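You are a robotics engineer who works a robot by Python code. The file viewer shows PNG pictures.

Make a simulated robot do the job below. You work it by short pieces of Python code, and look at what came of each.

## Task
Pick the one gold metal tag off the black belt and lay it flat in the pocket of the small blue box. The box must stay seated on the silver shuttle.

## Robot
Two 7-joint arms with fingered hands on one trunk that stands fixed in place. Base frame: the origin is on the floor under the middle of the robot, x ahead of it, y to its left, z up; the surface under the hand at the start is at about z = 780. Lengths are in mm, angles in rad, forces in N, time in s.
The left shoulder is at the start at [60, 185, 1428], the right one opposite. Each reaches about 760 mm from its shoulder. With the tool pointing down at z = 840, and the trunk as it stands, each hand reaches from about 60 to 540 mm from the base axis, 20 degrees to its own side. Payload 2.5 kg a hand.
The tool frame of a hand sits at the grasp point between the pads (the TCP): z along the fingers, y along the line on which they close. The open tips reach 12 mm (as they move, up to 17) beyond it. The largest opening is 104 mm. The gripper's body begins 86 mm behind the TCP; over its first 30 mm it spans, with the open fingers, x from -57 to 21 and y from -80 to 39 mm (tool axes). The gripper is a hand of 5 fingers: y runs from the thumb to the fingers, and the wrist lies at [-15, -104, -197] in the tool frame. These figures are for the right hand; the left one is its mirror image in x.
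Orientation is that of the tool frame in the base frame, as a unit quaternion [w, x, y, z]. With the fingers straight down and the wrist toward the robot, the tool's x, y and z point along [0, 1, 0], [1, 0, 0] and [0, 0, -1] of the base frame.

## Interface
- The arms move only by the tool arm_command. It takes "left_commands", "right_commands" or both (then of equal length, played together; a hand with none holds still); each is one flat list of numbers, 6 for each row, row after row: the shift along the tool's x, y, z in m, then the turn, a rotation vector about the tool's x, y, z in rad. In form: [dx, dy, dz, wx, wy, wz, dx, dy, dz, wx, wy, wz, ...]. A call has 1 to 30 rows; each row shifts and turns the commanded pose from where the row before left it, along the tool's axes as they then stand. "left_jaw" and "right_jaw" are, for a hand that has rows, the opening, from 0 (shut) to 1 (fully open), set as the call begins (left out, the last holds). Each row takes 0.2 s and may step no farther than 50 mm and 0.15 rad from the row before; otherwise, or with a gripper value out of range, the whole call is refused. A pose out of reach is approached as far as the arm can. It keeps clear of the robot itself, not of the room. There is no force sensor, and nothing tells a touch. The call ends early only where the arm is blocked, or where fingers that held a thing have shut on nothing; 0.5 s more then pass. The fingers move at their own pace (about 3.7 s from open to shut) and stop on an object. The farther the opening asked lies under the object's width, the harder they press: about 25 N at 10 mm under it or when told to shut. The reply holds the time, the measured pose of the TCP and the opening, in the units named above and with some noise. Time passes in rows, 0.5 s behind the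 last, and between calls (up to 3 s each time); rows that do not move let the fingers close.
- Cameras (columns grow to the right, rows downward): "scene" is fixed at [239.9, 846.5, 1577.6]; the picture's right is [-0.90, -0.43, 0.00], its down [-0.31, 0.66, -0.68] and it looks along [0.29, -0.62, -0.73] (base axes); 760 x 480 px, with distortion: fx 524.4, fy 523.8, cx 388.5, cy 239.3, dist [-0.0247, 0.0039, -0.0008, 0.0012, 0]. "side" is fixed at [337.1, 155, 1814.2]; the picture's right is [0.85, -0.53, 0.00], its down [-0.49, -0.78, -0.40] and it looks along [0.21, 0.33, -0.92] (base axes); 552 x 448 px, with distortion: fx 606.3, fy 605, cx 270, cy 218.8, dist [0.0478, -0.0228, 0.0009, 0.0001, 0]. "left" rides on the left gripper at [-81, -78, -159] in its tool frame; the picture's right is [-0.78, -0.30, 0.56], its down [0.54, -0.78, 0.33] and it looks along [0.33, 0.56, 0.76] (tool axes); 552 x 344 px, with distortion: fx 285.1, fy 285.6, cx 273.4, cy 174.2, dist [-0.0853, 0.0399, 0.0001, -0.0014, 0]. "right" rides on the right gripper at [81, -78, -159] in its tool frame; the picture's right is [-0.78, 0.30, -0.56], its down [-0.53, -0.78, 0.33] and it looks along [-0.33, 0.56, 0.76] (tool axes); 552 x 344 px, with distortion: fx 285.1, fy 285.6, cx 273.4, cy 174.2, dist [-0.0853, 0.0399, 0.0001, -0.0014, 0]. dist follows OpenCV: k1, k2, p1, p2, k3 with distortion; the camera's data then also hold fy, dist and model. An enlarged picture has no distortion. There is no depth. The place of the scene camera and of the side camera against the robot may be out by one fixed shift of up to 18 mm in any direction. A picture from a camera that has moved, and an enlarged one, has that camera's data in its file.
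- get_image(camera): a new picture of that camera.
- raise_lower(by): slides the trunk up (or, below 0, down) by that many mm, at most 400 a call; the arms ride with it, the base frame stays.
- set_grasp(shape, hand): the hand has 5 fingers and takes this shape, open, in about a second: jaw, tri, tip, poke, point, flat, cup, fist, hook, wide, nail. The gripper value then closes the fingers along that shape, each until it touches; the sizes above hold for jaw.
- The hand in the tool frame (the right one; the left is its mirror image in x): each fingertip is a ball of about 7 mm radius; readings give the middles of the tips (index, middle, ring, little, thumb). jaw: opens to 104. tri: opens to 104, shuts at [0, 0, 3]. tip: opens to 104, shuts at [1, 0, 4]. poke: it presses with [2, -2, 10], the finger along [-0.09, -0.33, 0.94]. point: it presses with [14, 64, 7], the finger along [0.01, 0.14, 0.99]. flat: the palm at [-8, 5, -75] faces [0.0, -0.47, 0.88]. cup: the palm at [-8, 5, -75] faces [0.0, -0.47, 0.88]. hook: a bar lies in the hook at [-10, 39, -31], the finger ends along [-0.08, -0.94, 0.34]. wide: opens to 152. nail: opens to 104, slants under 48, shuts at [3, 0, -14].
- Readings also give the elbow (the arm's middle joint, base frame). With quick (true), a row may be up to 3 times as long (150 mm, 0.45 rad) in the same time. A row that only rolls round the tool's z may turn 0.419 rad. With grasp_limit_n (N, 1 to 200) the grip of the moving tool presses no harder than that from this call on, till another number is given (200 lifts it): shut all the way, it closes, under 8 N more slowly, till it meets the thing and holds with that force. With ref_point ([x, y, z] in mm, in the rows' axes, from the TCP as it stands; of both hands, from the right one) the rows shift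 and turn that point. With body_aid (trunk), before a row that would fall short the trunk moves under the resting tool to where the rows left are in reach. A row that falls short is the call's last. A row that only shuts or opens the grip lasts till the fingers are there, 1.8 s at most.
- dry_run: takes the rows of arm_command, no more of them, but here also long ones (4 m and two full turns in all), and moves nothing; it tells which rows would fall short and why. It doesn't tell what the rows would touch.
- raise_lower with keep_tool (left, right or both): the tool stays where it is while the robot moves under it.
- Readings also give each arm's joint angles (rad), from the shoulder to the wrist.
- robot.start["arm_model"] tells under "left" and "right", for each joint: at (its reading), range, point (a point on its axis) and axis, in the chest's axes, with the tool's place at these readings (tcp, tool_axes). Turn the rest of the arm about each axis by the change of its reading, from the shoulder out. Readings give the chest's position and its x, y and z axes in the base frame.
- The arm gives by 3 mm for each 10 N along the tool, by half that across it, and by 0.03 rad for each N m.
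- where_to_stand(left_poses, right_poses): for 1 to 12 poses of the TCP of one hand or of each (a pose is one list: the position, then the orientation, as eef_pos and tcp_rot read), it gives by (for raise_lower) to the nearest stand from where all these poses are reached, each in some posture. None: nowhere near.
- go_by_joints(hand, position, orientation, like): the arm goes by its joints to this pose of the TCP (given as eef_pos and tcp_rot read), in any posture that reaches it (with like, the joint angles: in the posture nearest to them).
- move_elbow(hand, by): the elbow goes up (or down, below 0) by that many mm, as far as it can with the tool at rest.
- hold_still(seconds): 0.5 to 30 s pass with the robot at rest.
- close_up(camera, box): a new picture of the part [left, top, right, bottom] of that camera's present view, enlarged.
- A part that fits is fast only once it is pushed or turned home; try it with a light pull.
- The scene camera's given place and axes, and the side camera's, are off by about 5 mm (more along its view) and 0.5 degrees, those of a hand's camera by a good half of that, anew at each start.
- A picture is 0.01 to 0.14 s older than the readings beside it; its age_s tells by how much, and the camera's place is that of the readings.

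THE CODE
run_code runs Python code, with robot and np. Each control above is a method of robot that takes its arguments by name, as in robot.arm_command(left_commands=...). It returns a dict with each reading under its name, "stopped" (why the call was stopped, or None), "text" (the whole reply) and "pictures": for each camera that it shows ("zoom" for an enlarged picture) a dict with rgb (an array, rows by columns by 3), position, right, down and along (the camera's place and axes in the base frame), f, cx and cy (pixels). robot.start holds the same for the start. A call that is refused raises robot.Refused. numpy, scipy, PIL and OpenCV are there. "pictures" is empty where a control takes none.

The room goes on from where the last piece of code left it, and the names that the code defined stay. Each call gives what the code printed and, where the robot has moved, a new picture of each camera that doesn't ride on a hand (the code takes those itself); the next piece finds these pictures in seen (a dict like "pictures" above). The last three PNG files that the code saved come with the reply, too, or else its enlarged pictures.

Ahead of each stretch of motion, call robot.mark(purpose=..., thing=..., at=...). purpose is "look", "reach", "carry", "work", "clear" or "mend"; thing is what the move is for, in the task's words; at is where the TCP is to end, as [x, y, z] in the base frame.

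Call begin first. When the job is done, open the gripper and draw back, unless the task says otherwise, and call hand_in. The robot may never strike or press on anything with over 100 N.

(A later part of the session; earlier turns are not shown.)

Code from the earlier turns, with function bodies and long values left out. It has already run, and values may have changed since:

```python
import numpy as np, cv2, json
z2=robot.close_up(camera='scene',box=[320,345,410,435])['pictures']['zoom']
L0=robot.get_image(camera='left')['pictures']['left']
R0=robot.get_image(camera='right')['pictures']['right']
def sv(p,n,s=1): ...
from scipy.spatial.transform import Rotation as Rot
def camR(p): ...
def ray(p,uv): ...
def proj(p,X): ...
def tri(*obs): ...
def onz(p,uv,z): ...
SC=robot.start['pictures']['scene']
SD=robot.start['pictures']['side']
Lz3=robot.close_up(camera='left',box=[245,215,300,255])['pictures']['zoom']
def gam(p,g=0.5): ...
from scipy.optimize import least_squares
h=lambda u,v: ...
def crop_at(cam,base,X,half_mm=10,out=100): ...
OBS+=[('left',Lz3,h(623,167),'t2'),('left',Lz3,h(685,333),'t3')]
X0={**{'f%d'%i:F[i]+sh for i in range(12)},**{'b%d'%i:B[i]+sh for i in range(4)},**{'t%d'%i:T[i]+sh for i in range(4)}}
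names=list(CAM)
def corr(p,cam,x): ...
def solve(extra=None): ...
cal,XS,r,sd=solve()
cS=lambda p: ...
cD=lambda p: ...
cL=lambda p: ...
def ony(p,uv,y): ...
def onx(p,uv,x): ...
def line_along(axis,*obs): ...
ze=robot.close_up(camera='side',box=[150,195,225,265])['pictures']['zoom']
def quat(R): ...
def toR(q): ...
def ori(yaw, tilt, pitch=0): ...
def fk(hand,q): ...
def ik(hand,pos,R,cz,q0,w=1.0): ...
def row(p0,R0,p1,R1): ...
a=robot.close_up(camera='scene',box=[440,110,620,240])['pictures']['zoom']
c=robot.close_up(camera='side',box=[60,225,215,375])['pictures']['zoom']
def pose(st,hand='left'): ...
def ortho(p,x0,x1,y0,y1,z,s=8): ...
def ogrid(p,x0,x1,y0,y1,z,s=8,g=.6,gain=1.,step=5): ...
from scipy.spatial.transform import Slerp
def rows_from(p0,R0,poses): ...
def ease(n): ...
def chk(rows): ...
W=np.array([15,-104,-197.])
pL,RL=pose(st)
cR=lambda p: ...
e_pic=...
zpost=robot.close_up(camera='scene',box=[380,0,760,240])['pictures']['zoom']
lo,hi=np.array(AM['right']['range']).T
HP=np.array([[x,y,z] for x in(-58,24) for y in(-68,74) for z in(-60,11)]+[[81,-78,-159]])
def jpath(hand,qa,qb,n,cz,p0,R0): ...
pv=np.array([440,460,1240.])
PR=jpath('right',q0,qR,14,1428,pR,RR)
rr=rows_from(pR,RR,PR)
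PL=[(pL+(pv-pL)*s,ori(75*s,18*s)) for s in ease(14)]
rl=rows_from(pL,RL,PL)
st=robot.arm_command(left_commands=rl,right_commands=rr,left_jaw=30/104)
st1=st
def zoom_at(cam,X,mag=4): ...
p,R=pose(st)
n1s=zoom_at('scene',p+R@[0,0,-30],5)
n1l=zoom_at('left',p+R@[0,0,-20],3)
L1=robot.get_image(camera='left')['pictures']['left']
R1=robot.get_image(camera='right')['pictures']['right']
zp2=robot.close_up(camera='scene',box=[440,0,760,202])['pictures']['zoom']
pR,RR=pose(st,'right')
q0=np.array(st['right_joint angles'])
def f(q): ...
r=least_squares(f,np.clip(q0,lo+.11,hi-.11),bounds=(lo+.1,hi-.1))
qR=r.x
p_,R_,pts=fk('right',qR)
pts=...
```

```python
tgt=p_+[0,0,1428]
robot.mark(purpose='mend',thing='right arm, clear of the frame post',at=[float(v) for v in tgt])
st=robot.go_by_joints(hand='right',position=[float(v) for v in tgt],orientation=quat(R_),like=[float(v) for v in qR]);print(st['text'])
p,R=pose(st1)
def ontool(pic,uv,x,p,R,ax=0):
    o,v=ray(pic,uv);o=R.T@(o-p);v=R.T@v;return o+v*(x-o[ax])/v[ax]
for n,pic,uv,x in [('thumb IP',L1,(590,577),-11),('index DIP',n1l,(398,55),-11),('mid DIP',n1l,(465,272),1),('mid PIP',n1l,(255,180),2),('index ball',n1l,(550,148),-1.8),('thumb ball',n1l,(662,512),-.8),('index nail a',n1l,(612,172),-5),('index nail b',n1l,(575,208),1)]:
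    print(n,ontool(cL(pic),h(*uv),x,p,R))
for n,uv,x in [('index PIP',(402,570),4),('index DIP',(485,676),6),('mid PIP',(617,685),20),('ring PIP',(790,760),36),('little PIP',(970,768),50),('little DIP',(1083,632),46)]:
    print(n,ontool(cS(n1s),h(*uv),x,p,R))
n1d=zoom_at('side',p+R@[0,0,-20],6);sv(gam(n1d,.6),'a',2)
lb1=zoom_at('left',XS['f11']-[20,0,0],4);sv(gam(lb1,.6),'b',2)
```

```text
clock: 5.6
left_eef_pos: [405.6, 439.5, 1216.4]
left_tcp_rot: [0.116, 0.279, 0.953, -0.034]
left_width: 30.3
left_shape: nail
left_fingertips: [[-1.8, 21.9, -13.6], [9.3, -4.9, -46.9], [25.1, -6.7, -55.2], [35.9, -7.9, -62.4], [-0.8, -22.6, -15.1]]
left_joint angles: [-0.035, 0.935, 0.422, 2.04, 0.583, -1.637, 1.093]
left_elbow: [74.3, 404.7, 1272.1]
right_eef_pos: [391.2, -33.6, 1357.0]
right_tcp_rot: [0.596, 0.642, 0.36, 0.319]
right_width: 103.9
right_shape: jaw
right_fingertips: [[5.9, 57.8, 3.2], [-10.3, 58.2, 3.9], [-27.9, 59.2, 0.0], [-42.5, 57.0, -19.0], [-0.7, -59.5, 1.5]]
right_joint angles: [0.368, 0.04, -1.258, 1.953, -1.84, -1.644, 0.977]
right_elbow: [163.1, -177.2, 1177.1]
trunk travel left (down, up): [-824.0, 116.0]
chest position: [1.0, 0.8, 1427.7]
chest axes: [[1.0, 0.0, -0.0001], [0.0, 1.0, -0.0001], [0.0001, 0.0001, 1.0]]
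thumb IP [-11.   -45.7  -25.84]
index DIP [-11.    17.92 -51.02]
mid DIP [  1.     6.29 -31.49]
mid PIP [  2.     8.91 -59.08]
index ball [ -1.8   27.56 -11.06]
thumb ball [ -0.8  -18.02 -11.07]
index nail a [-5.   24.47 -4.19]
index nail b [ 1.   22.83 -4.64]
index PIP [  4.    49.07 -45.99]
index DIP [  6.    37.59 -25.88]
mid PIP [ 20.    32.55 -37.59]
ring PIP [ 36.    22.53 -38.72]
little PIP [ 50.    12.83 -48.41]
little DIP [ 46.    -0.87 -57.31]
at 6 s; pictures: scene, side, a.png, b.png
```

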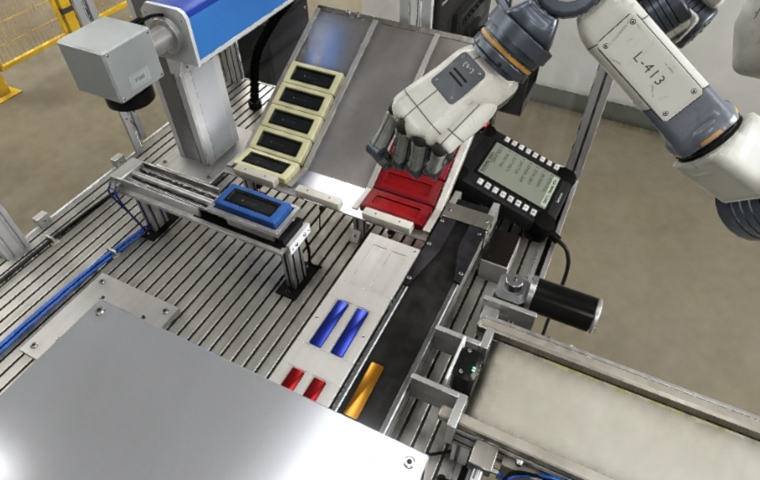

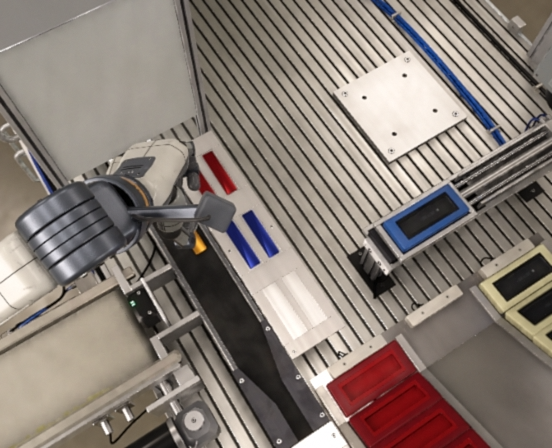

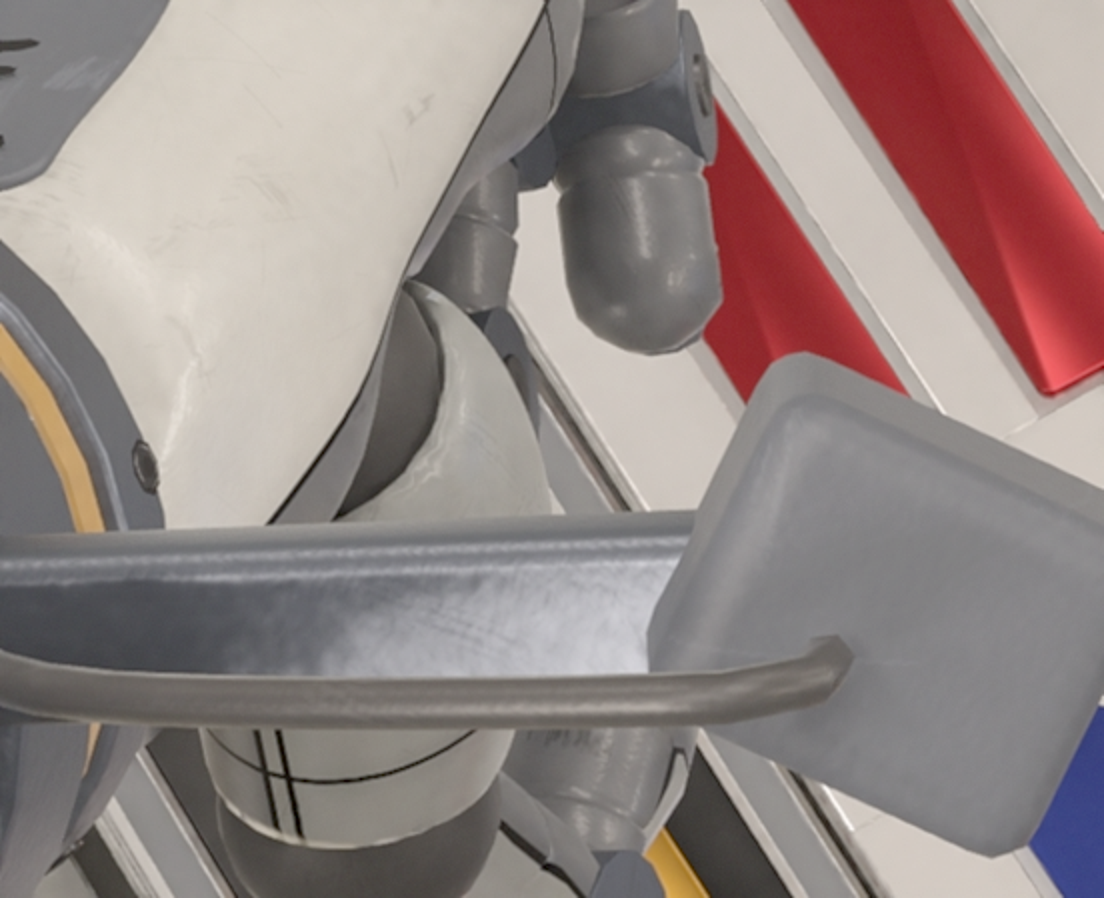

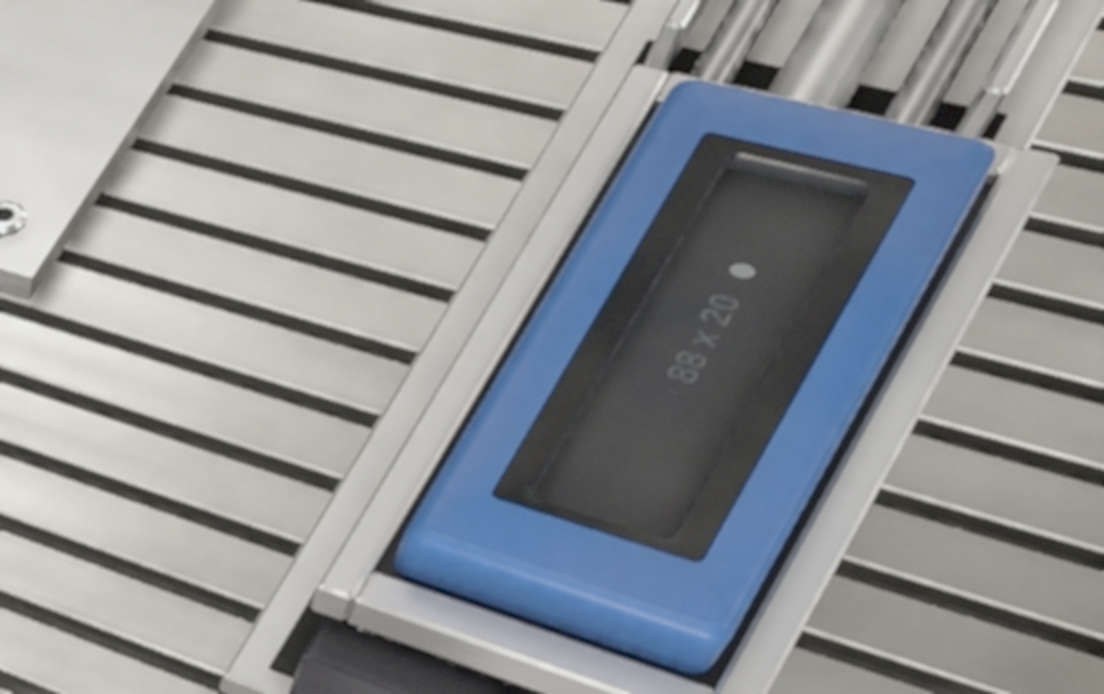

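```python
zp3=robot.close_up(camera='scene',box=[560,0,720,100])['pictures']['zoom']
im=gam(zp3,.7).copy()
for x,col in((237,(255,0,0)),(227,(255,255,0)),(217,(0,255,0))):
    uv=proj(cS(zp3),[[x,-175,900],[x,-175,1300]]).astype(int);cv2.line(im,tuple(map(int,uv[0])),tuple(map(int,uv[1])),col,1)
sv(im,'a',1.5)
L2=robot.get_image(camera='left')['pictures']['left']
def montage(cam,base,keys,half=8):
    cs={};ims=[]
    for k in keys:
        c=crop_at_c(cam,base,XS[k],half)
        if c: cs[k]=c;im=gam({'rgb':c[2]},.7).copy();cv2.putText(im,k,(2,12),0,.4,(0,255,0),1);ims.append(im)
    return cs,np.hstack(ims)
def crop_at_c(cam,base,X,half_mm=8,out=100):
    bc=corr(base,cam,cal);uv=proj(bc,X)[0];H,Wd=base['rgb'].shape[:2]
    d=(X-bc['position'])@bc['along']
    if d<0 or not(5<uv[0]<Wd-5 and 5<uv[1]<H-5): return None
    w,hh=Wd/12,H/12
    l=int(np.clip(uv[0]-w,0,Wd-2*w));t=int(np.clip(uv[1]-hh,0,H-2*hh))
    z=robot.close_up(camera=cam,box=[l,t,int(l+2*w),int(t+2*hh)])['pictures']['zoom']
    c=proj(corr(z,cam,cal),X)[0];s=half_mm*z['f']/d/(out/2)
    M=np.array([[s,0,c[0]-s*out/2],[0,s,c[1]-s*out/2]])
    return z,M,cv2.warpAffine(z['rgb'],M,(out,out),flags=cv2.INTER_CUBIC|cv2.WARP_INVERSE_MAP)
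cs2,im=montage('left',L2,list(XS));sv(im,'b');print(list(cs2))
print('beige rail end',tri((cS(e_pic),h(408,352)),(cL(L0),h(748,515))))
print('beige rail line',line_along(0,(cS(e_pic),h(1100,600)),(cD(SD),(60,410))))
print('sensor',tri((cS(e_pic),h(364,472)),(cL(L0),h(644,557))))
st2=st
n2l=zoom_at('left',pose(st)[0]+pose(st)[1]@[0,0,-14],4);sv(gam(n2l,.6),'c',2)
```

```text
['f0', 'f6', 'f7', 'f8', 'f9', 'f10', 'f11', 'b0', 'b1', 'b2', 'b3', 't0', 't1', 't2', 't3']
beige rail end (array([304.85, 381.89, 913.28]), [2.5, 2.5])
beige rail line (array([396.71, 942.11]), array([ 0., -0.]))
sensor (array([303.52, 455.42, 932.49]), [0.6, 0.6])
at 6 s; pictures: a.png, b.png, c.png
```

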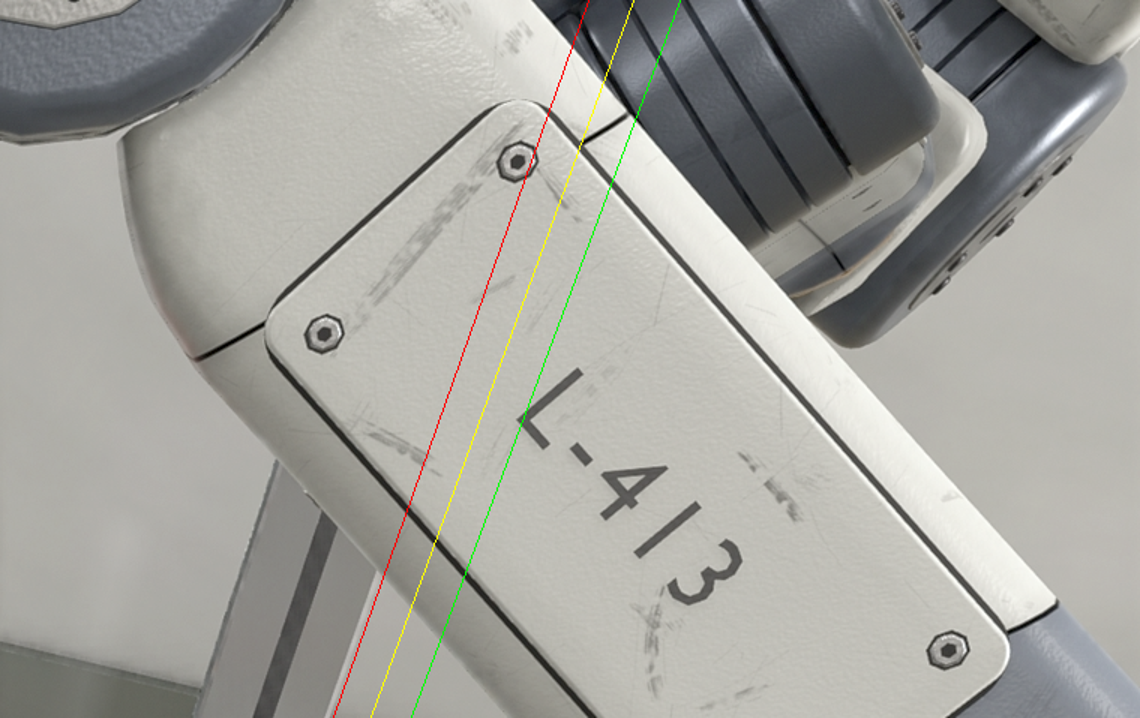

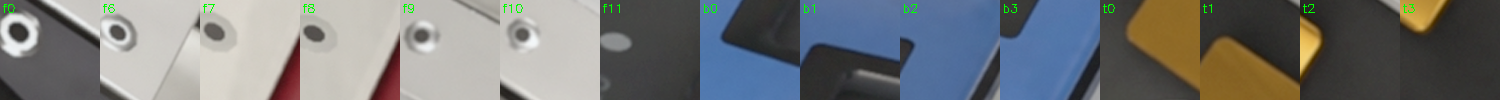

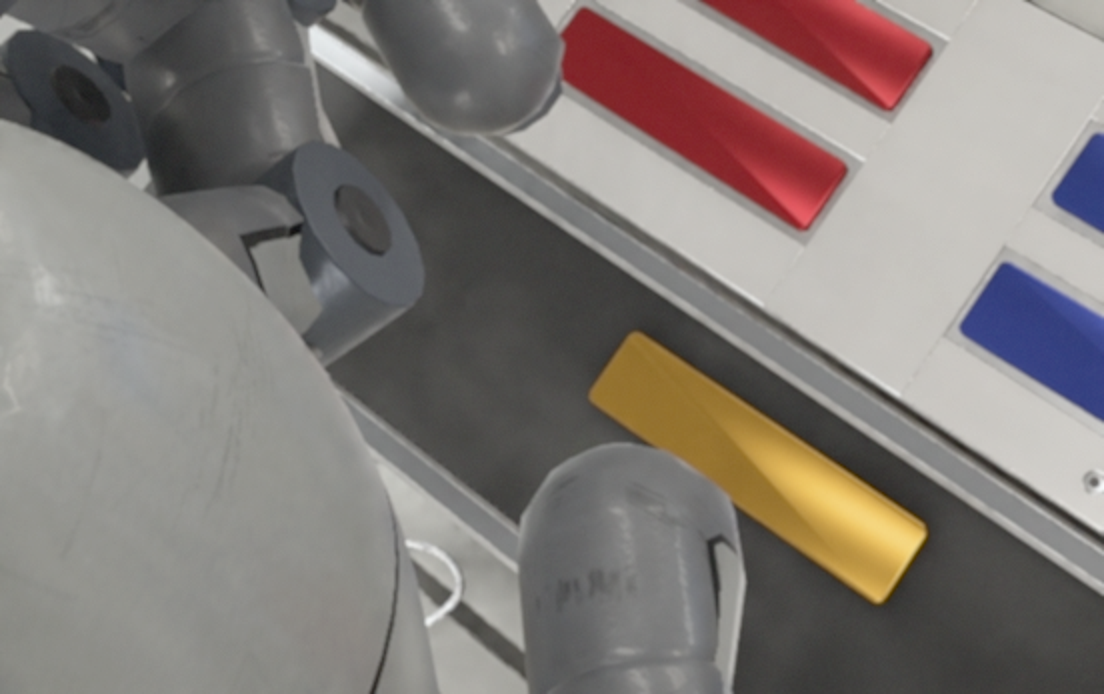

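```python
g2={'f0':(19,33),'f6':(117,33),'f7':(214,32),'f8':(314,33),'f9':(422,36),'f10':(522,34),'f11':(616,42),'b0':(719,40),'b1':(814,42),'b2':(916,42),'b3':(1017,39),'t0':(1123,34),'t1':(1221,33),'t2':(1326,35),'t3':(1424,35)}
for i,k in enumerate(cs2):
    z,M,_=cs2[k];OBS.append(('left',z,M@np.array([g2[k][0]-100*i,g2[k][1],1.]),k))
p2,R2=pose(st2)
KN=[('left',n2l,h(468,42),p2+R2@st2['left_fingertips'][0],.5),('left',n2l,h(628,553),p2+R2@st2['left_fingertips'][4],.5),
    ('side',n1d,h(646,275),p2+R2@st2['left_fingertips'][0],.7)]
pa=np.array([295.0,381.2,1153.3]);Ra=toR([0,.707,.707,-.001])
KN+=[('scene',a,h(1031,797),pa+Ra@[.4,-58.8,1.8],.7),('scene',a,h(327,584),pa+Ra@[.5,57.5,3.1],.7)]
pr,Rr=pose(robot.start,'right')
KN+=[('scene',zpost,h(863,305),pr+Rr@[-.7,-59.5,1.5],1),('scene',zpost,h(570,253),pr+Rr@[5.9,57.8,3.2],1)]
def solve():
    keys=list(X0)
    RAY=[(cam,p,ray(dict(p,position=np.zeros(3),right=[1,0,0],down=[0,1,0],along=[0,0,1]),uv)[1],camR(p),key,(0.2 if key[0]=='f' else 0.35)) for cam,p,uv,key in OBS]
    RAY+=[(cam,p,ray(dict(p,position=np.zeros(3),right=[1,0,0],down=[0,1,0],along=[0,0,1]),uv)[1],camR(p),X,s) for cam,p,uv,X,s in KN]
    def res(x):
        Xs=dict(zip(keys,x[27:].reshape(-1,3)));r=[x[:3]/9];dR=[]
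        for k in range(4):
            s=1 if k<2 else .6
            r.append(x[3+6*k:9+6*k]/(np.array([4,4,6,8,8,8])*s));dR.append(Rot.from_rotvec(x[6+6*k:9+6*k]/1000).as_matrix())
        for cam,p,vc,Rc,key,s in RAY:
            k=names.index(cam);o=p['position']+Rc.T@x[3+6*k:6+6*k]+(x[:3] if k<2 else 0);v=(dR[k]@Rc).T@vc
            r.append(np.cross((Xs[key] if isinstance(key,str) else key)-o,v)/s)
        for grp in (['f%d'%i for i in range(5)],['f6','f9','f10'],['b%d'%i for i in range(4)],['t%d'%i for i in range(4)]):
            zs=np.array([Xs[k][2] for k in grp]);r.append((zs-zs.mean())/0.15)
        return np.concatenate(r)
    r=least_squares(res,np.r_[cal,np.concatenate([XS.get(k,X0[k]) for k in keys])])
    sd=np.sqrt(np.diag(np.linalg.inv(r.jac.T@r.jac)))
    return r.x[:27],dict(zip(keys,r.x[27:].reshape(-1,3))),r,sd
XS0=dict(XS)
cal,XS,r,sd=solve()
def report():
    print(r.cost,len(r.fun),cal[:3],cal[3:].reshape(4,6))
    for i,k in enumerate(XS):
        if k in('f10','f11') or k[0]!='f':print(k,XS[k],sd[27+3*i:30+3*i])
    for cam,p,uv,X,s in KN:
        o,v=ray(corr(p,cam,cal),uv);print(cam,o+v*((X-o)@v)-X)
report()
print([cs2[k][0]['position'] for k in list(cs2)[:4]],R2.T@(L2['position']-p2),Ra.T@(L0['position']-pa))
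```

```text
28.0610585569614 301 [-2.92 10.89  1.12] [[-2.36  1.08  1.55  6.75 -0.79  7.64]
 [-2.64  0.02 -3.61  1.44  3.5   0.23]
 [ 1.66  3.44  3.07  0.96  2.6   0.2 ]
 [-1.93  2.6  -2.92  2.68  1.01  3.15]]
f10 [453.41 487.87 900.38] [0.49 0.2  1.03]
f11 [758.6  356.9  946.76] [1.27 0.64 1.01]
b0 [687.92 374.98 950.91] [1.07 0.56 0.99]
b1 [786.63 374.67 950.87] [1.35 0.66 0.99]
b2 [786.41 339.26 950.86] [1.37 0.71 0.99]
b3 [688.   339.13 950.85] [1.09 0.61 0.99]
t0 [405.03 602.89 890.95] [0.45 0.35 1.14]
t1 [424.79 603.   890.96] [0.49 0.36 1.14]
t2 [425.64 515.33 890.9 ] [0.47 0.24 1.14]
t3 [406.03 514.86 890.93] [0.43 0.24 1.14]
left [0.48 1.15 0.85]
left [ 0.11 -0.64 -0.28]
side [-0.09  0.09  0.03]
scene [-0.99  0.26 -0.28]
scene [-0.64 -0.26  0.12]
scene [-0.43  0.18 -0.36]
scene [ 1.04  0.65 -0.89]
[array([ 396.7,  353.6, 1391.7]), array([ 396.7,  353.6, 1391.7]), array([ 396.7,  353.6, 1391.7]), array([ 396.7,  353.6, 1391.7])] [ -79.75  -77.15 -160.86] [ -80.02  -77.72 -158.88]
at 6 s; pictures: none, as the robot has not moved
```

```python
for s_,Lp in ((robot.start,L0),(st1,L1),(st2,L2)):
    p,R=pose(s_);pf,Rf,_=fk('left',s_['left_joint angles']);pf=pf+[0,0,1428]
    print('read',p,'fk',pf,'cam',Lp['position'],'cam in read',R.T@(Lp['position']-p),'cam in fk',Rf.T@(Lp['position']-pf))
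    print('  rot cam in read',Rot.from_matrix(camR(Lp)@R).as_rotvec()*1000,'in fk',Rot.from_matrix(camR(Lp)@Rf).as_rotvec()*1000)
for s_,Lp in ((robot.start,R0),(st1,R1),(st2,robot.get_image(camera='right')['pictures']['right'])):
    p,R=pose(s_,'right');pf,Rf,_=fk('right',s_['right_joint angles']);pf=pf+[0,0,1428]
    print('R cam in read',R.T@(Lp['position']-p),'cam in fk',Rf.T@(Lp['position']-pf))
print(robot.dry_run(left_commands=[0.]*6)['text'],p2+np.array(st2['left_fingertips'])@R2.T)
print('rail inner top',line_along(1,(cD(ze),h(720,398)),(cS(z2),h(650,345)),(cL(Lz3),h(480,143))))
print('rail inner edge',line_along(1,(cD(ze),h(708,398)),(cS(z2),h(665,345)),(cL(Lz3),h(490,165))))
print('plate corner',tri((cD(ze),h(857,455)),(cS(z2),h(632,198)),(cL(n2l),h(903,394))))
print('bracket',tri((cD(c),h(738,235)),(cS(z2),h(1248,340))))
sv(np.hstack([ogrid(pp,355,460,495,615,888,5,.6,1,10) for pp in (cS(z2),cD(ze),cL(n2l))]),'a')
```

```text
read [ 295.1  381.2 1153.2] fk [ 295.51  381.57 1152.64] cam [ 217.5  301.4 1312.4] cam in read [ -80.03  -77.83 -158.98] cam in fk [ -80.09  -78.07 -159.77]
  rot cam in read [ 672.81  673.39 2505.68] in fk [ 670.18  673.06 2507.34]
read [ 406.7  440.4 1216.9] fk [ 406.15  440.   1216.78] cam [ 398.1  352.  1391.8] cam in read [ -81.21  -79.09 -160.09] cam in fk [ -81.65  -78.32 -160.13]
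  rot cam in read [ 673.76  673.86 2505.33] in fk [ 674.92  673.32 2506.56]
read [ 405.6  439.5 1216.4] fk [ 406.21  439.58 1216.75] cam [ 396.7  353.6 1391.7] cam in read [ -79.75  -77.15 -160.86] cam in fk [ -79.71  -77.51 -160.41]
  rot cam in read [ 672.02  672.75 2504.78] in fk [ 675.78  672.3  2504.85]
R cam in read [  82.4  -77.  -157.4] cam in fk [  81.29  -78.06 -158.5 ]
R cam in read [  81.31  -79.24 -160.92] cam in fk [  80.94  -78.71 -159.53]
R cam in read [  82.46  -79.53 -159.48] cam in fk [  81.83  -79.14 -160.01]
every row is in reach
left fingertips at the last pose, as now bent (base frame): [[417.0, 460.0, 1232.0], [387.0, 448.0, 1261.0], [371.0, 455.0, 1265.0], [360.0, 460.0, 1269.0], [391.0, 422.0, 1232.0]] [[ 416.14  458.76 1230.03]
 [ 385.88  446.31 1259.7 ]
 [ 370.32  454.14 1263.97]
 [ 359.39  459.72 1268.37]
 [ 391.02  422.   1231.25]]
rail inner top (array([436.78, 890.08]), array([-0.06,  0.1 , -0.05]))
rail inner edge (array([435.92, 886.36]), array([-0.02,  0.03, -0.01]))
plate corner (array([446.56, 534.5 , 899.87]), [0.1, 0.1, 0.1])
bracket (array([360.75, 519.17, 903.35]), [0.5, 0.5])
at 6 s; pictures: scene, side, a.png
```

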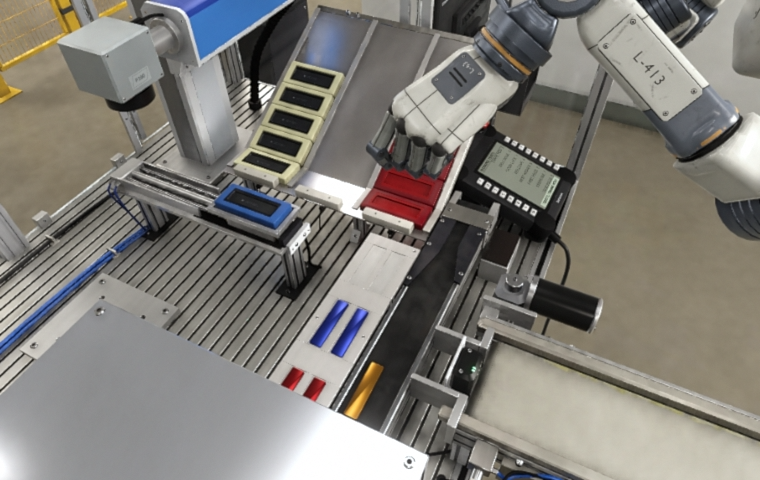

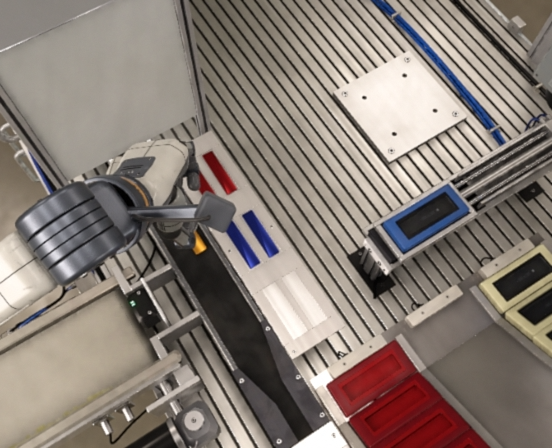

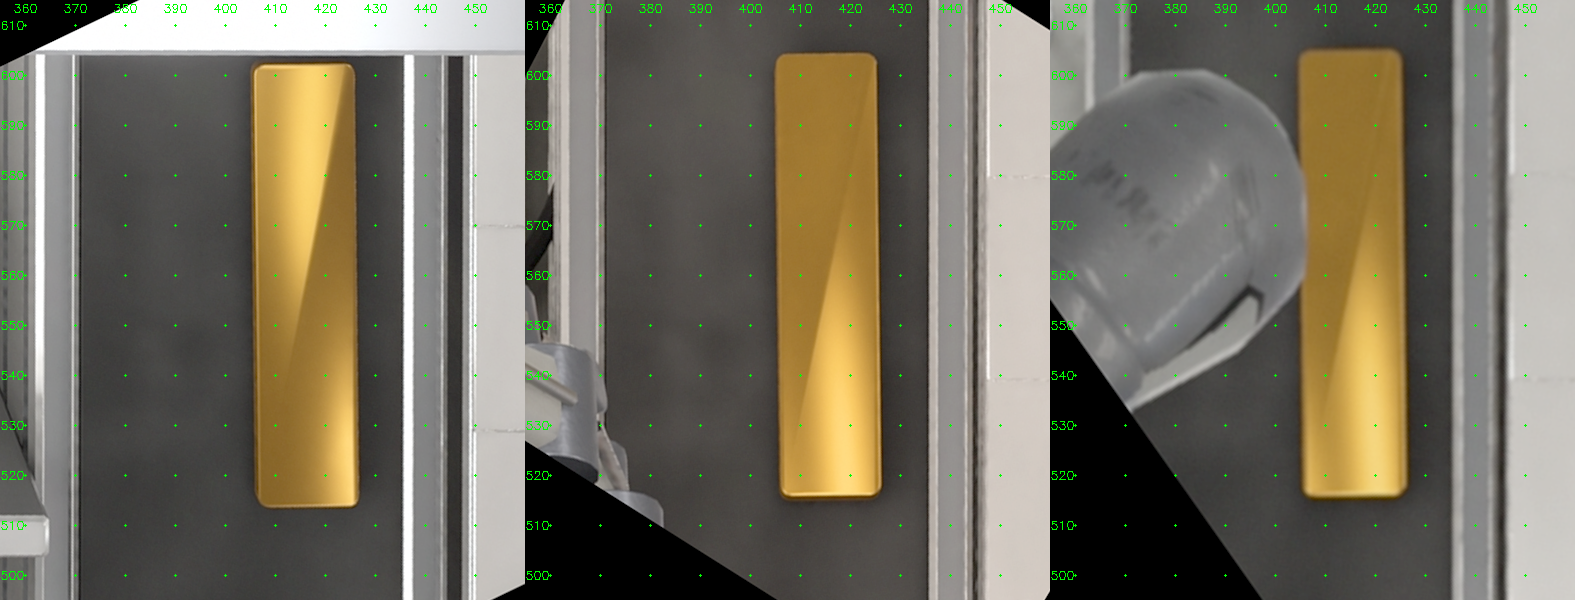

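```python
robot.mark(purpose='reach',thing='gold metal tag',at=[406,583,910])
st=robot.raise_lower(by=-230);print(st['text'])
def est(st):
    p,R=pose(st);pf,Rf,_=fk('left',st['left_joint angles']);cz=1428-(st['trunk travel left (down, up)'][1]-116.5)
    return (p+pf+[0,0,cz])/2,Rot.from_matrix(np.array([R,Rf])).mean().as_matrix()
IB=np.array([-1.8,19.5,-13.6])
Rk=ori(13,-4,18);pk=np.array([431.5,589,888+9+20])-Rk@IB
p,R=est(st);print(p,pk,np.linalg.norm(pk+Rk@W-[60,185,1198]))
sl=Slerp([0,1],Rot.from_matrix(np.array([R,Rk])))
pc=pk+[0,-15,75]
PL=[((1-s)**2*p+2*s*(1-s)*pc+s*s*pk,sl(min(1,s*1.1)).as_matrix()) for s in ease(13)]
rl=rows_from(p,R,PL);print(chk(rl));dr=robot.dry_run(left_commands=rl)['text'];print(dr)
if st['stopped'] is None and dr.startswith('every') and abs(p[2]-987)<8:
    st=robot.arm_command(left_commands=rl,left_jaw=25/104);print(st['text']);cmd=PL[-1];st3=st
    p,R=est(st)
    L3=robot.get_image(camera='left')['pictures']['left']
    n3l=zoom_at('left',p+R@[0,0,0],2.5);n3s=zoom_at('scene',np.array([415,570,905.]),6);n3d=zoom_at('side',np.array([415,570,905.]),5)
    sv(gam(n3l,.7),'a',2);sv(gam(n3s,.7),'b',2);sv(gam(n3d,.7),'c',2)
```

```text
clock: 8.9
left_eef_pos: [405.8, 439.9, 988.1]
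left_tcp_rot: [0.116, 0.279, 0.953, -0.034]
left_width: 30.3
left_shape: nail
left_fingertips: [[-1.8, 21.9, -13.6], [9.3, -4.9, -46.9], [25.1, -6.7, -55.2], [35.9, -7.9, -62.4], [-0.8, -22.6, -15.1]]
left_joint angles: [-0.033, 0.937, 0.422, 2.039, 0.583, -1.639, 1.093]
left_elbow: [72.3, 407.2, 1044.3]
right_eef_pos: [392.5, -31.7, 1127.6]
right_tcp_rot: [0.595, 0.642, 0.362, 0.32]
right_width: 103.9
right_shape: jaw
right_fingertips: [[5.9, 57.8, 3.2], [-10.3, 58.2, 3.9], [-27.9, 59.2, 0.0], [-42.5, 57.0, -19.0], [-0.7, -59.5, 1.5]]
right_joint angles: [0.37, 0.038, -1.26, 1.953, -1.838, -1.646, 0.976]
right_elbow: [160.0, -177.3, 949.4]
trunk travel left (down, up): [-594.0, 346.0]
chest position: [0.1, 0.3, 1199.5]
chest axes: [[1.0, 0.0, 0.0], [0.0, 1.0, 0.0], [0.0, 0.0, 1.0]]
[406.   440.08 988.07] [408.82 586.1  910.23] 505.6315339170535
(13, np.float64(21.077028714857054), np.float64(0.09097571305833894))
every row is in reach
left fingertips at the last pose, as now bent (base frame): [[434.0, 590.0, 916.0], [418.0, 594.0, 956.0], [414.0, 609.0, 966.0], [413.0, 620.0, 974.0], [393.0, 580.0, 931.0]]
clock: 12.0
left_eef_pos: [409.7, 586.6, 909.8]
left_tcp_rot: [-0.124, 0.612, 0.775, -0.101]
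left_width: 25.0
left_shape: nail
left_fingertips: [[-1.6, 20.2, -13.8], [9.3, -4.9, -46.9], [25.1, -7.1, -56.5], [35.9, -7.9, -62.4], [-2.2, -19.9, -14.3]]
left_joint angles: [0.747, 1.052, -0.182, 0.763, 0.918, -1.36, -0.396]
left_elbow: [169.0, 419.7, 1112.3]
right_eef_pos: [390.8, -32.8, 1127.8]
right_tcp_rot: [0.595, 0.642, 0.362, 0.32]
right_width: 103.9
right_shape: jaw
right_fingertips: [[5.9, 57.8, 3.2], [-10.3, 58.2, 3.9], [-27.9, 59.2, 0.0], [-42.5, 57.0, -19.0], [-0.7, -59.5, 1.5]]
right_joint angles: [0.368, 0.04, -1.26, 1.953, -1.838, -1.646, 0.977]
right_elbow: [162.2, -178.6, 949.8]
left joints allow a turn about the tool's z of: [0.175, -1.571]
trunk travel left (down, up): [-594.0, 346.0]
chest position: [0.1, 0.3, 1199.4]
chest axes: [[1.0, 0.0, 0.0], [0.0, 1.0, 0.0], [0.0, 0.0, 1.0]]
at 12 s; pictures: scene, side, a.png, b.png, c.png
```

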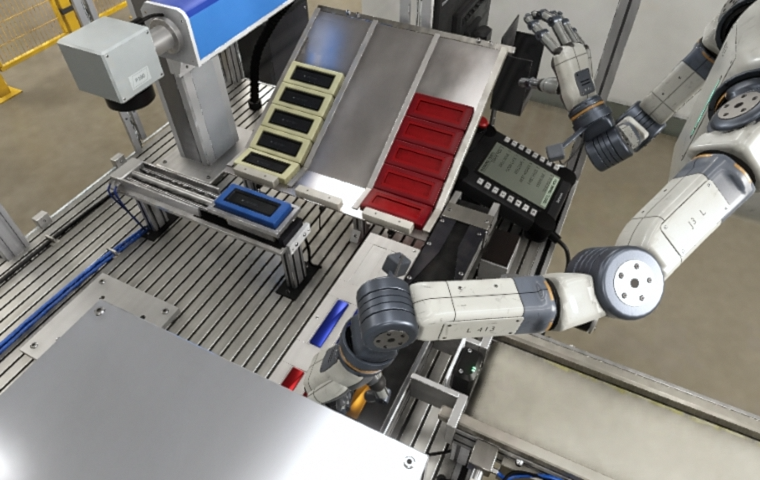

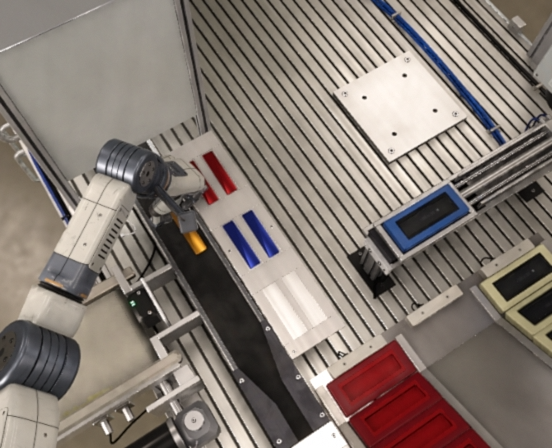

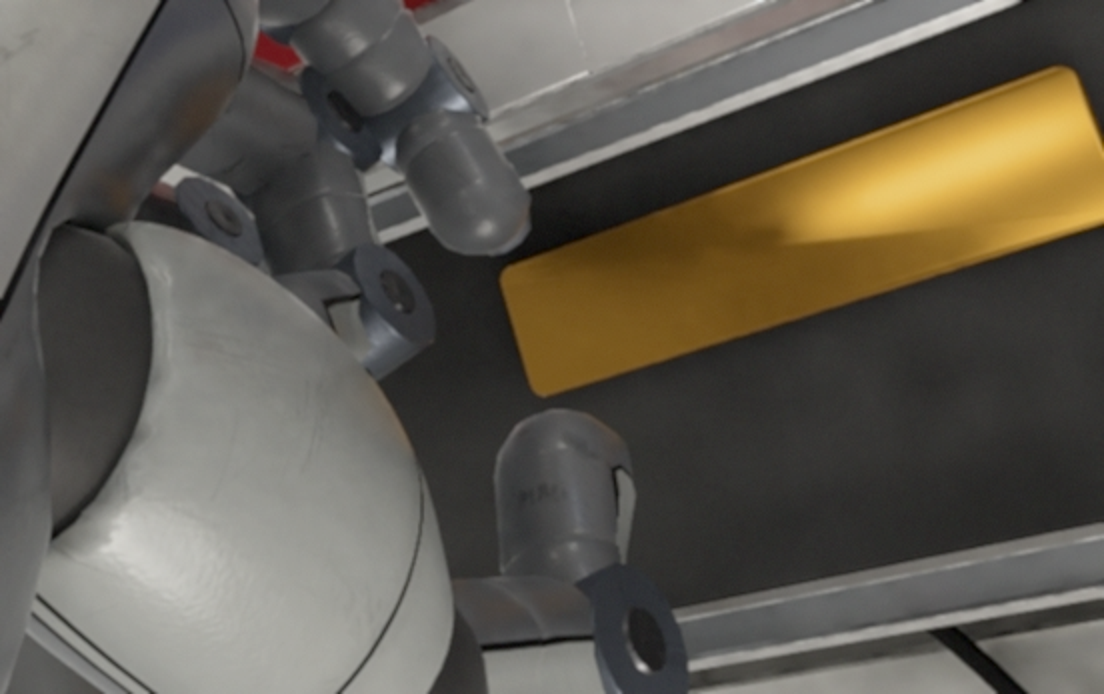

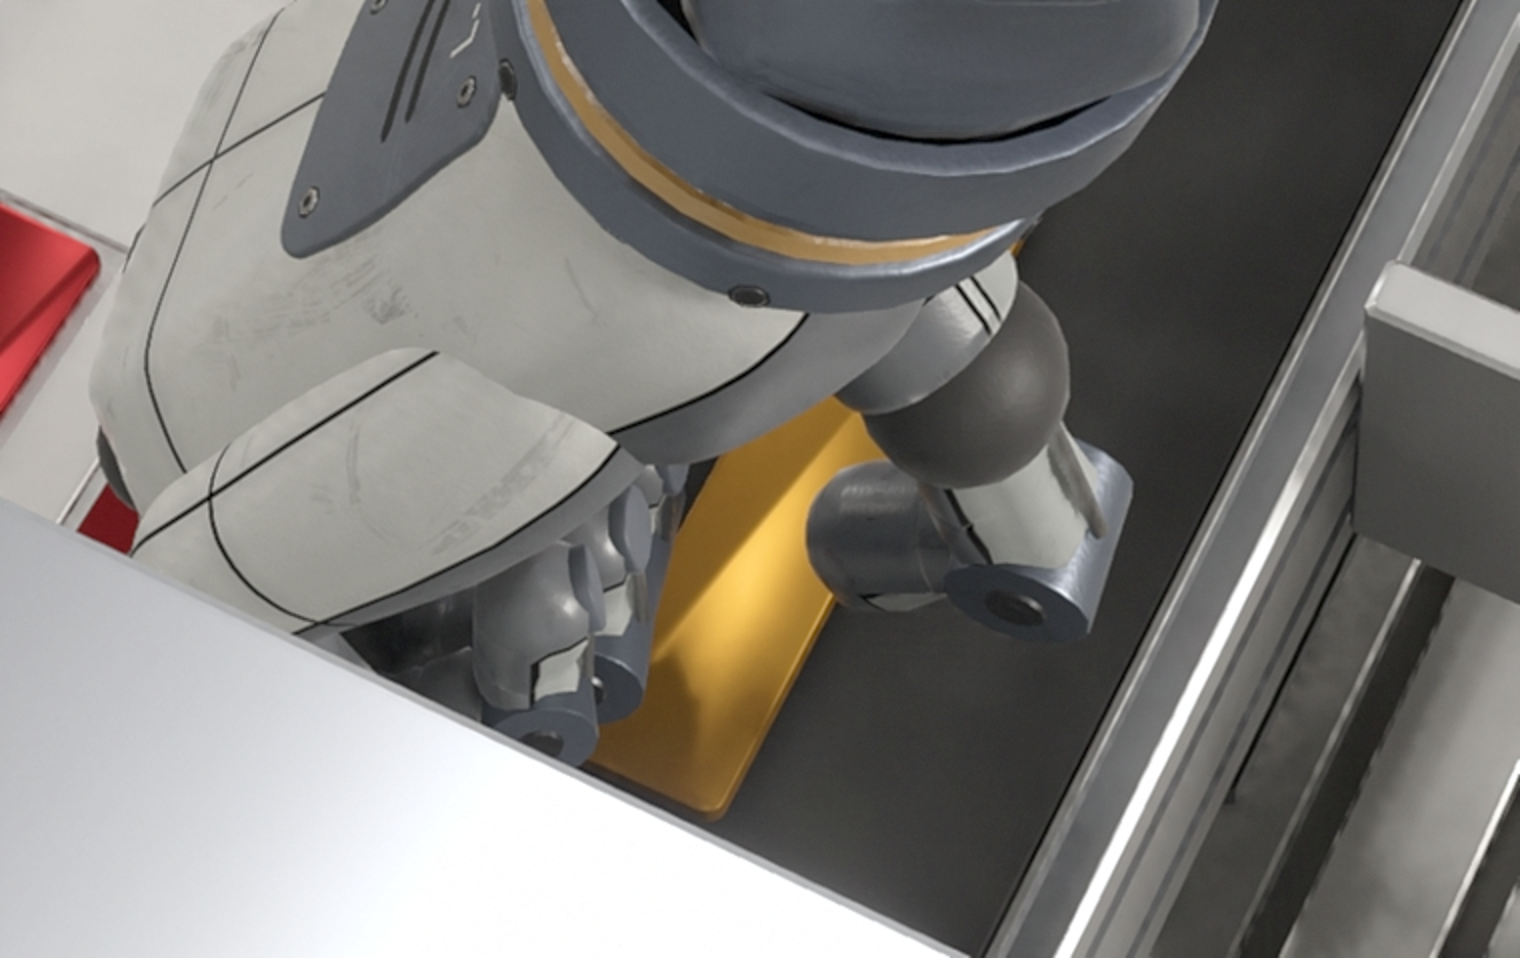

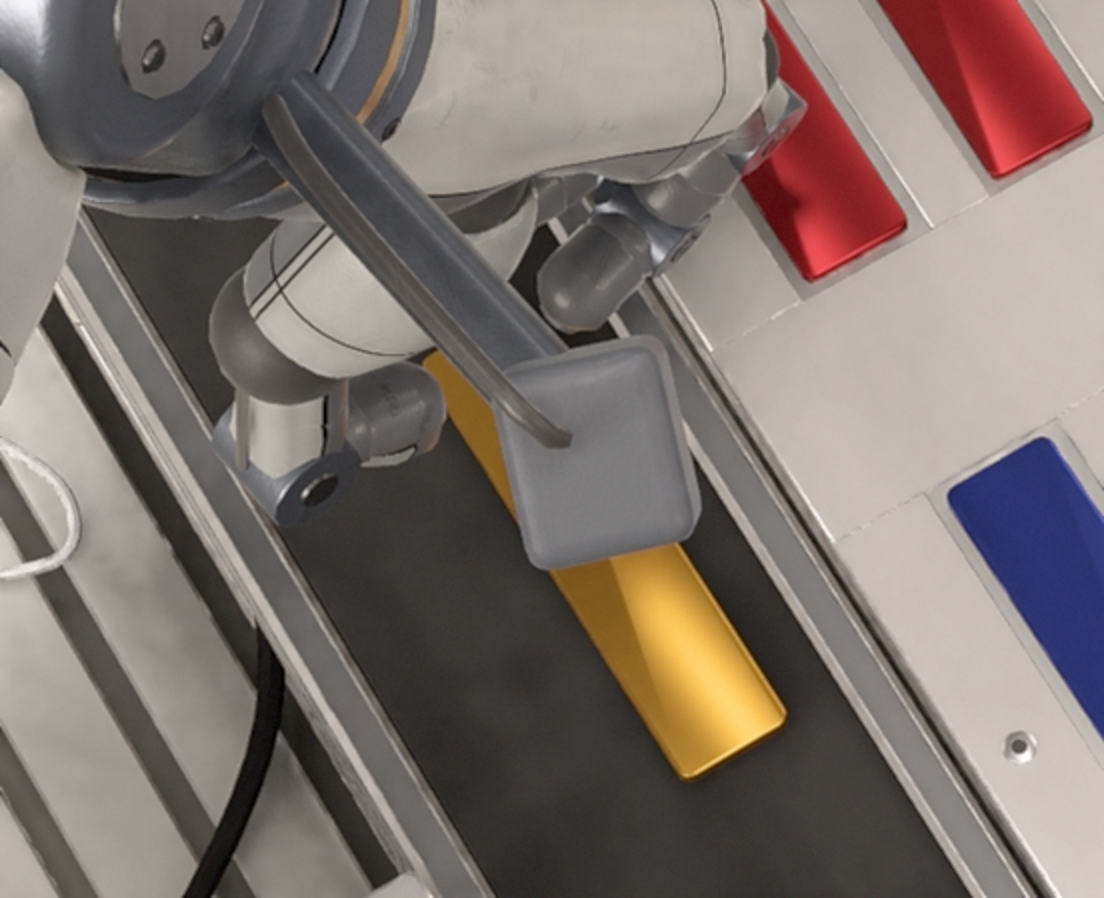

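```python
def pnp(obs,prior=(1.0,3.0)):
    # obs: (picture, uv, X); returns a function that corrects pictures of the hand camera at this pose
    base=[cL(pc) for pc,_,_ in obs]
    def adj(b,x):
        Rn=camR(b)@Rot.from_rotvec(x[3:]/1000).as_matrix().T
        return dict(b,position=b['position']+x[:3],right=Rn[0],down=Rn[1],along=Rn[2])
    def f(x):
        r=[x[:3]/prior[0],x[3:]/prior[1]]
        for b,(pc,uv,X) in zip(base,obs):
            o,v=ray(adj(b,x),uv);r.append(np.cross(X-o,v)/.25)
        return np.concatenate(r)
    r=least_squares(f,np.zeros(6));print('pnp',r.x,'res',np.abs(r.fun[6:]).max()*.25)
    return lambda pc:adj(cL(pc),r.x)
cs3,im=montage('left',L3,list(XS));sv(im,'b');print(list(cs3))
print('thumb ball',tri((cS(n3s),h(877,534)),(cD(n3d),h(394,413))),'reading',p+R@st['left_fingertips'][4],'cmd',cmd[0]+cmd[1]@st['left_fingertips'][4])
print('thumb ball 3',tri((cS(n3s),h(877,534)),(cD(n3d),h(394,413)),(cL(n3l),h(564,477))))
print('index ball',tri((cD(n3d),h(580,291)),(cL(n3l),h(476,201))),'reading',p+R@st['left_fingertips'][0],'cmd',cmd[0]+cmd[1]@st['left_fingertips'][0])
X,e=tri((cD(n3d),h(682,246)),(cL(n3l),h(459,72)));print('index DIP side',X,e,R.T@(X-p))
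X,e=tri((cD(n3d),h(319,489)),(cL(n3l),h(645,638)));print('thumb IP side',X,e,R.T@(X-p))
sv(L3,'a',2)
```

```text
['f10', 't0', 't1', 't2', 't3']
thumb ball (array([394.89, 580.04, 927.42]), [0.4, 0.4]) reading [396.13 579.88 928.86] cmd [395.49 579.36 929.78]
thumb ball 3 (array([394.32, 579.98, 927.8 ]), [0.9, 0.3, 1.0])
index ball (array([430.99, 588.94, 914.66]), [0.4, 0.4]) reading [432.83 589.74 916.02] cmd [432.16 589.36 916.99]
index DIP side [450.18 589.96 908.13] [0.0, 0.0] [ -5.77  38.69 -11.81]
thumb IP side [377.1  565.95 945.48] [0.5, 0.5] [-10.4  -45.82 -23.97]
at 12 s; pictures: b.png, a.png
```

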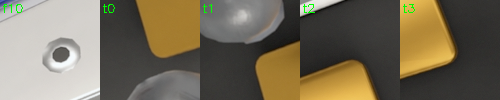

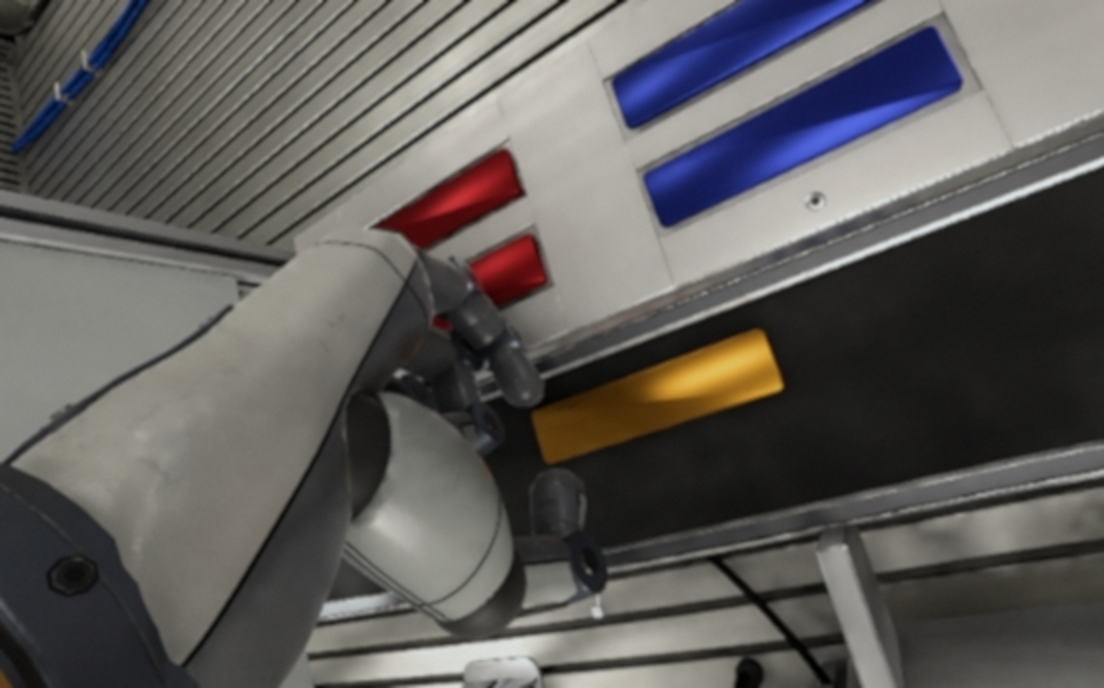

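```python
g3={'f10':(61,54),'t0':(157,59),'t1':(254,54),'t2':(364,58),'t3':(456,59)}
ob=[(cs3[k][0],cs3[k][1]@np.array([g3[k][0]-100*i,g3[k][1],1.]),XS[k]) for i,k in enumerate(cs3)]
ob+=[(L3,h(671,287),np.array([446.56,534.5,899.87]))]
cL3=pnp(ob)
# mean camera-in-tool from all readings
cams=[(robot.start,L0),(st1,L1),(st2,L2),(st3,L3)]
Rct=Rot.from_matrix(np.array([camR(cL(Lp))@est(s_)[1] for s_,Lp in cams])).mean().as_matrix()
pct=np.array([-81,-78.2,-159.3])+Rct.T@cal[15:18]
def tool_from_cam(pc):
    Rt=camR(pc).T@Rct;return pc['position']-Rt@pct,Rt
pt,Rt=tool_from_cam(cL3(L3));print(pt,p,cmd[0],Rot.from_matrix(Rt@cmd[1].T).as_rotvec()*1000,Rot.from_matrix(R@cmd[1].T).as_rotvec()*1000)
print('index',pt+Rt@st['left_fingertips'][0],'thumb',pt+Rt@st['left_fingertips'][4])
print('thumb ball 3',tri((cS(n3s),h(877,534)),(cD(n3d),h(394,413)),(cL3(n3l),h(564,477))))
print('rail top',line_along(1,(cD(ze),h(720,398)),(cS(z2),h(650,345)),(cL(Lz3),h(480,143)),(cL3(n3l),h(700,109))))
print('index DIP',ontool(cL3(n3l),h(459,72),-11,pt,Rt),ontool(cL3(n3l),h(476,201),-1.7,pt,Rt),ontool(cS(n1s),h(485,676),6.5,*est(st1)))
f3=zoom_at('left',p+R@[0,3,-12],3.2);sv(gam(f3,.6),'a',2)
sv(ogrid(cL3(n3l),365,455,510,615,891,8,.6,1,5),'b')
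```

```text
pnp [ 1.44  0.34 -0.92  2.47 -1.    1.73] res 1.1287557827579562
[410.05 588.14 909.2 ] [409.47 586.55 909.29] [408.82 586.1  910.23] [ 1.13 -0.46 -0.68] [-1.76  0.65 -3.02]
index [433.39 591.38 915.97] thumb [396.71 581.39 928.74]
thumb ball 3 (array([394.83, 580.1 , 927.63]), [0.4, 0.4, 0.1])
rail top (array([437.01, 889.66]), array([ 0.12,  0.21, -0.04, -0.29]))
index DIP [-11.    32.62 -19.76] [-1.7  20.76 -9.36] [  6.5   36.37 -20.06]
at 12 s; pictures: a.png, b.png
```

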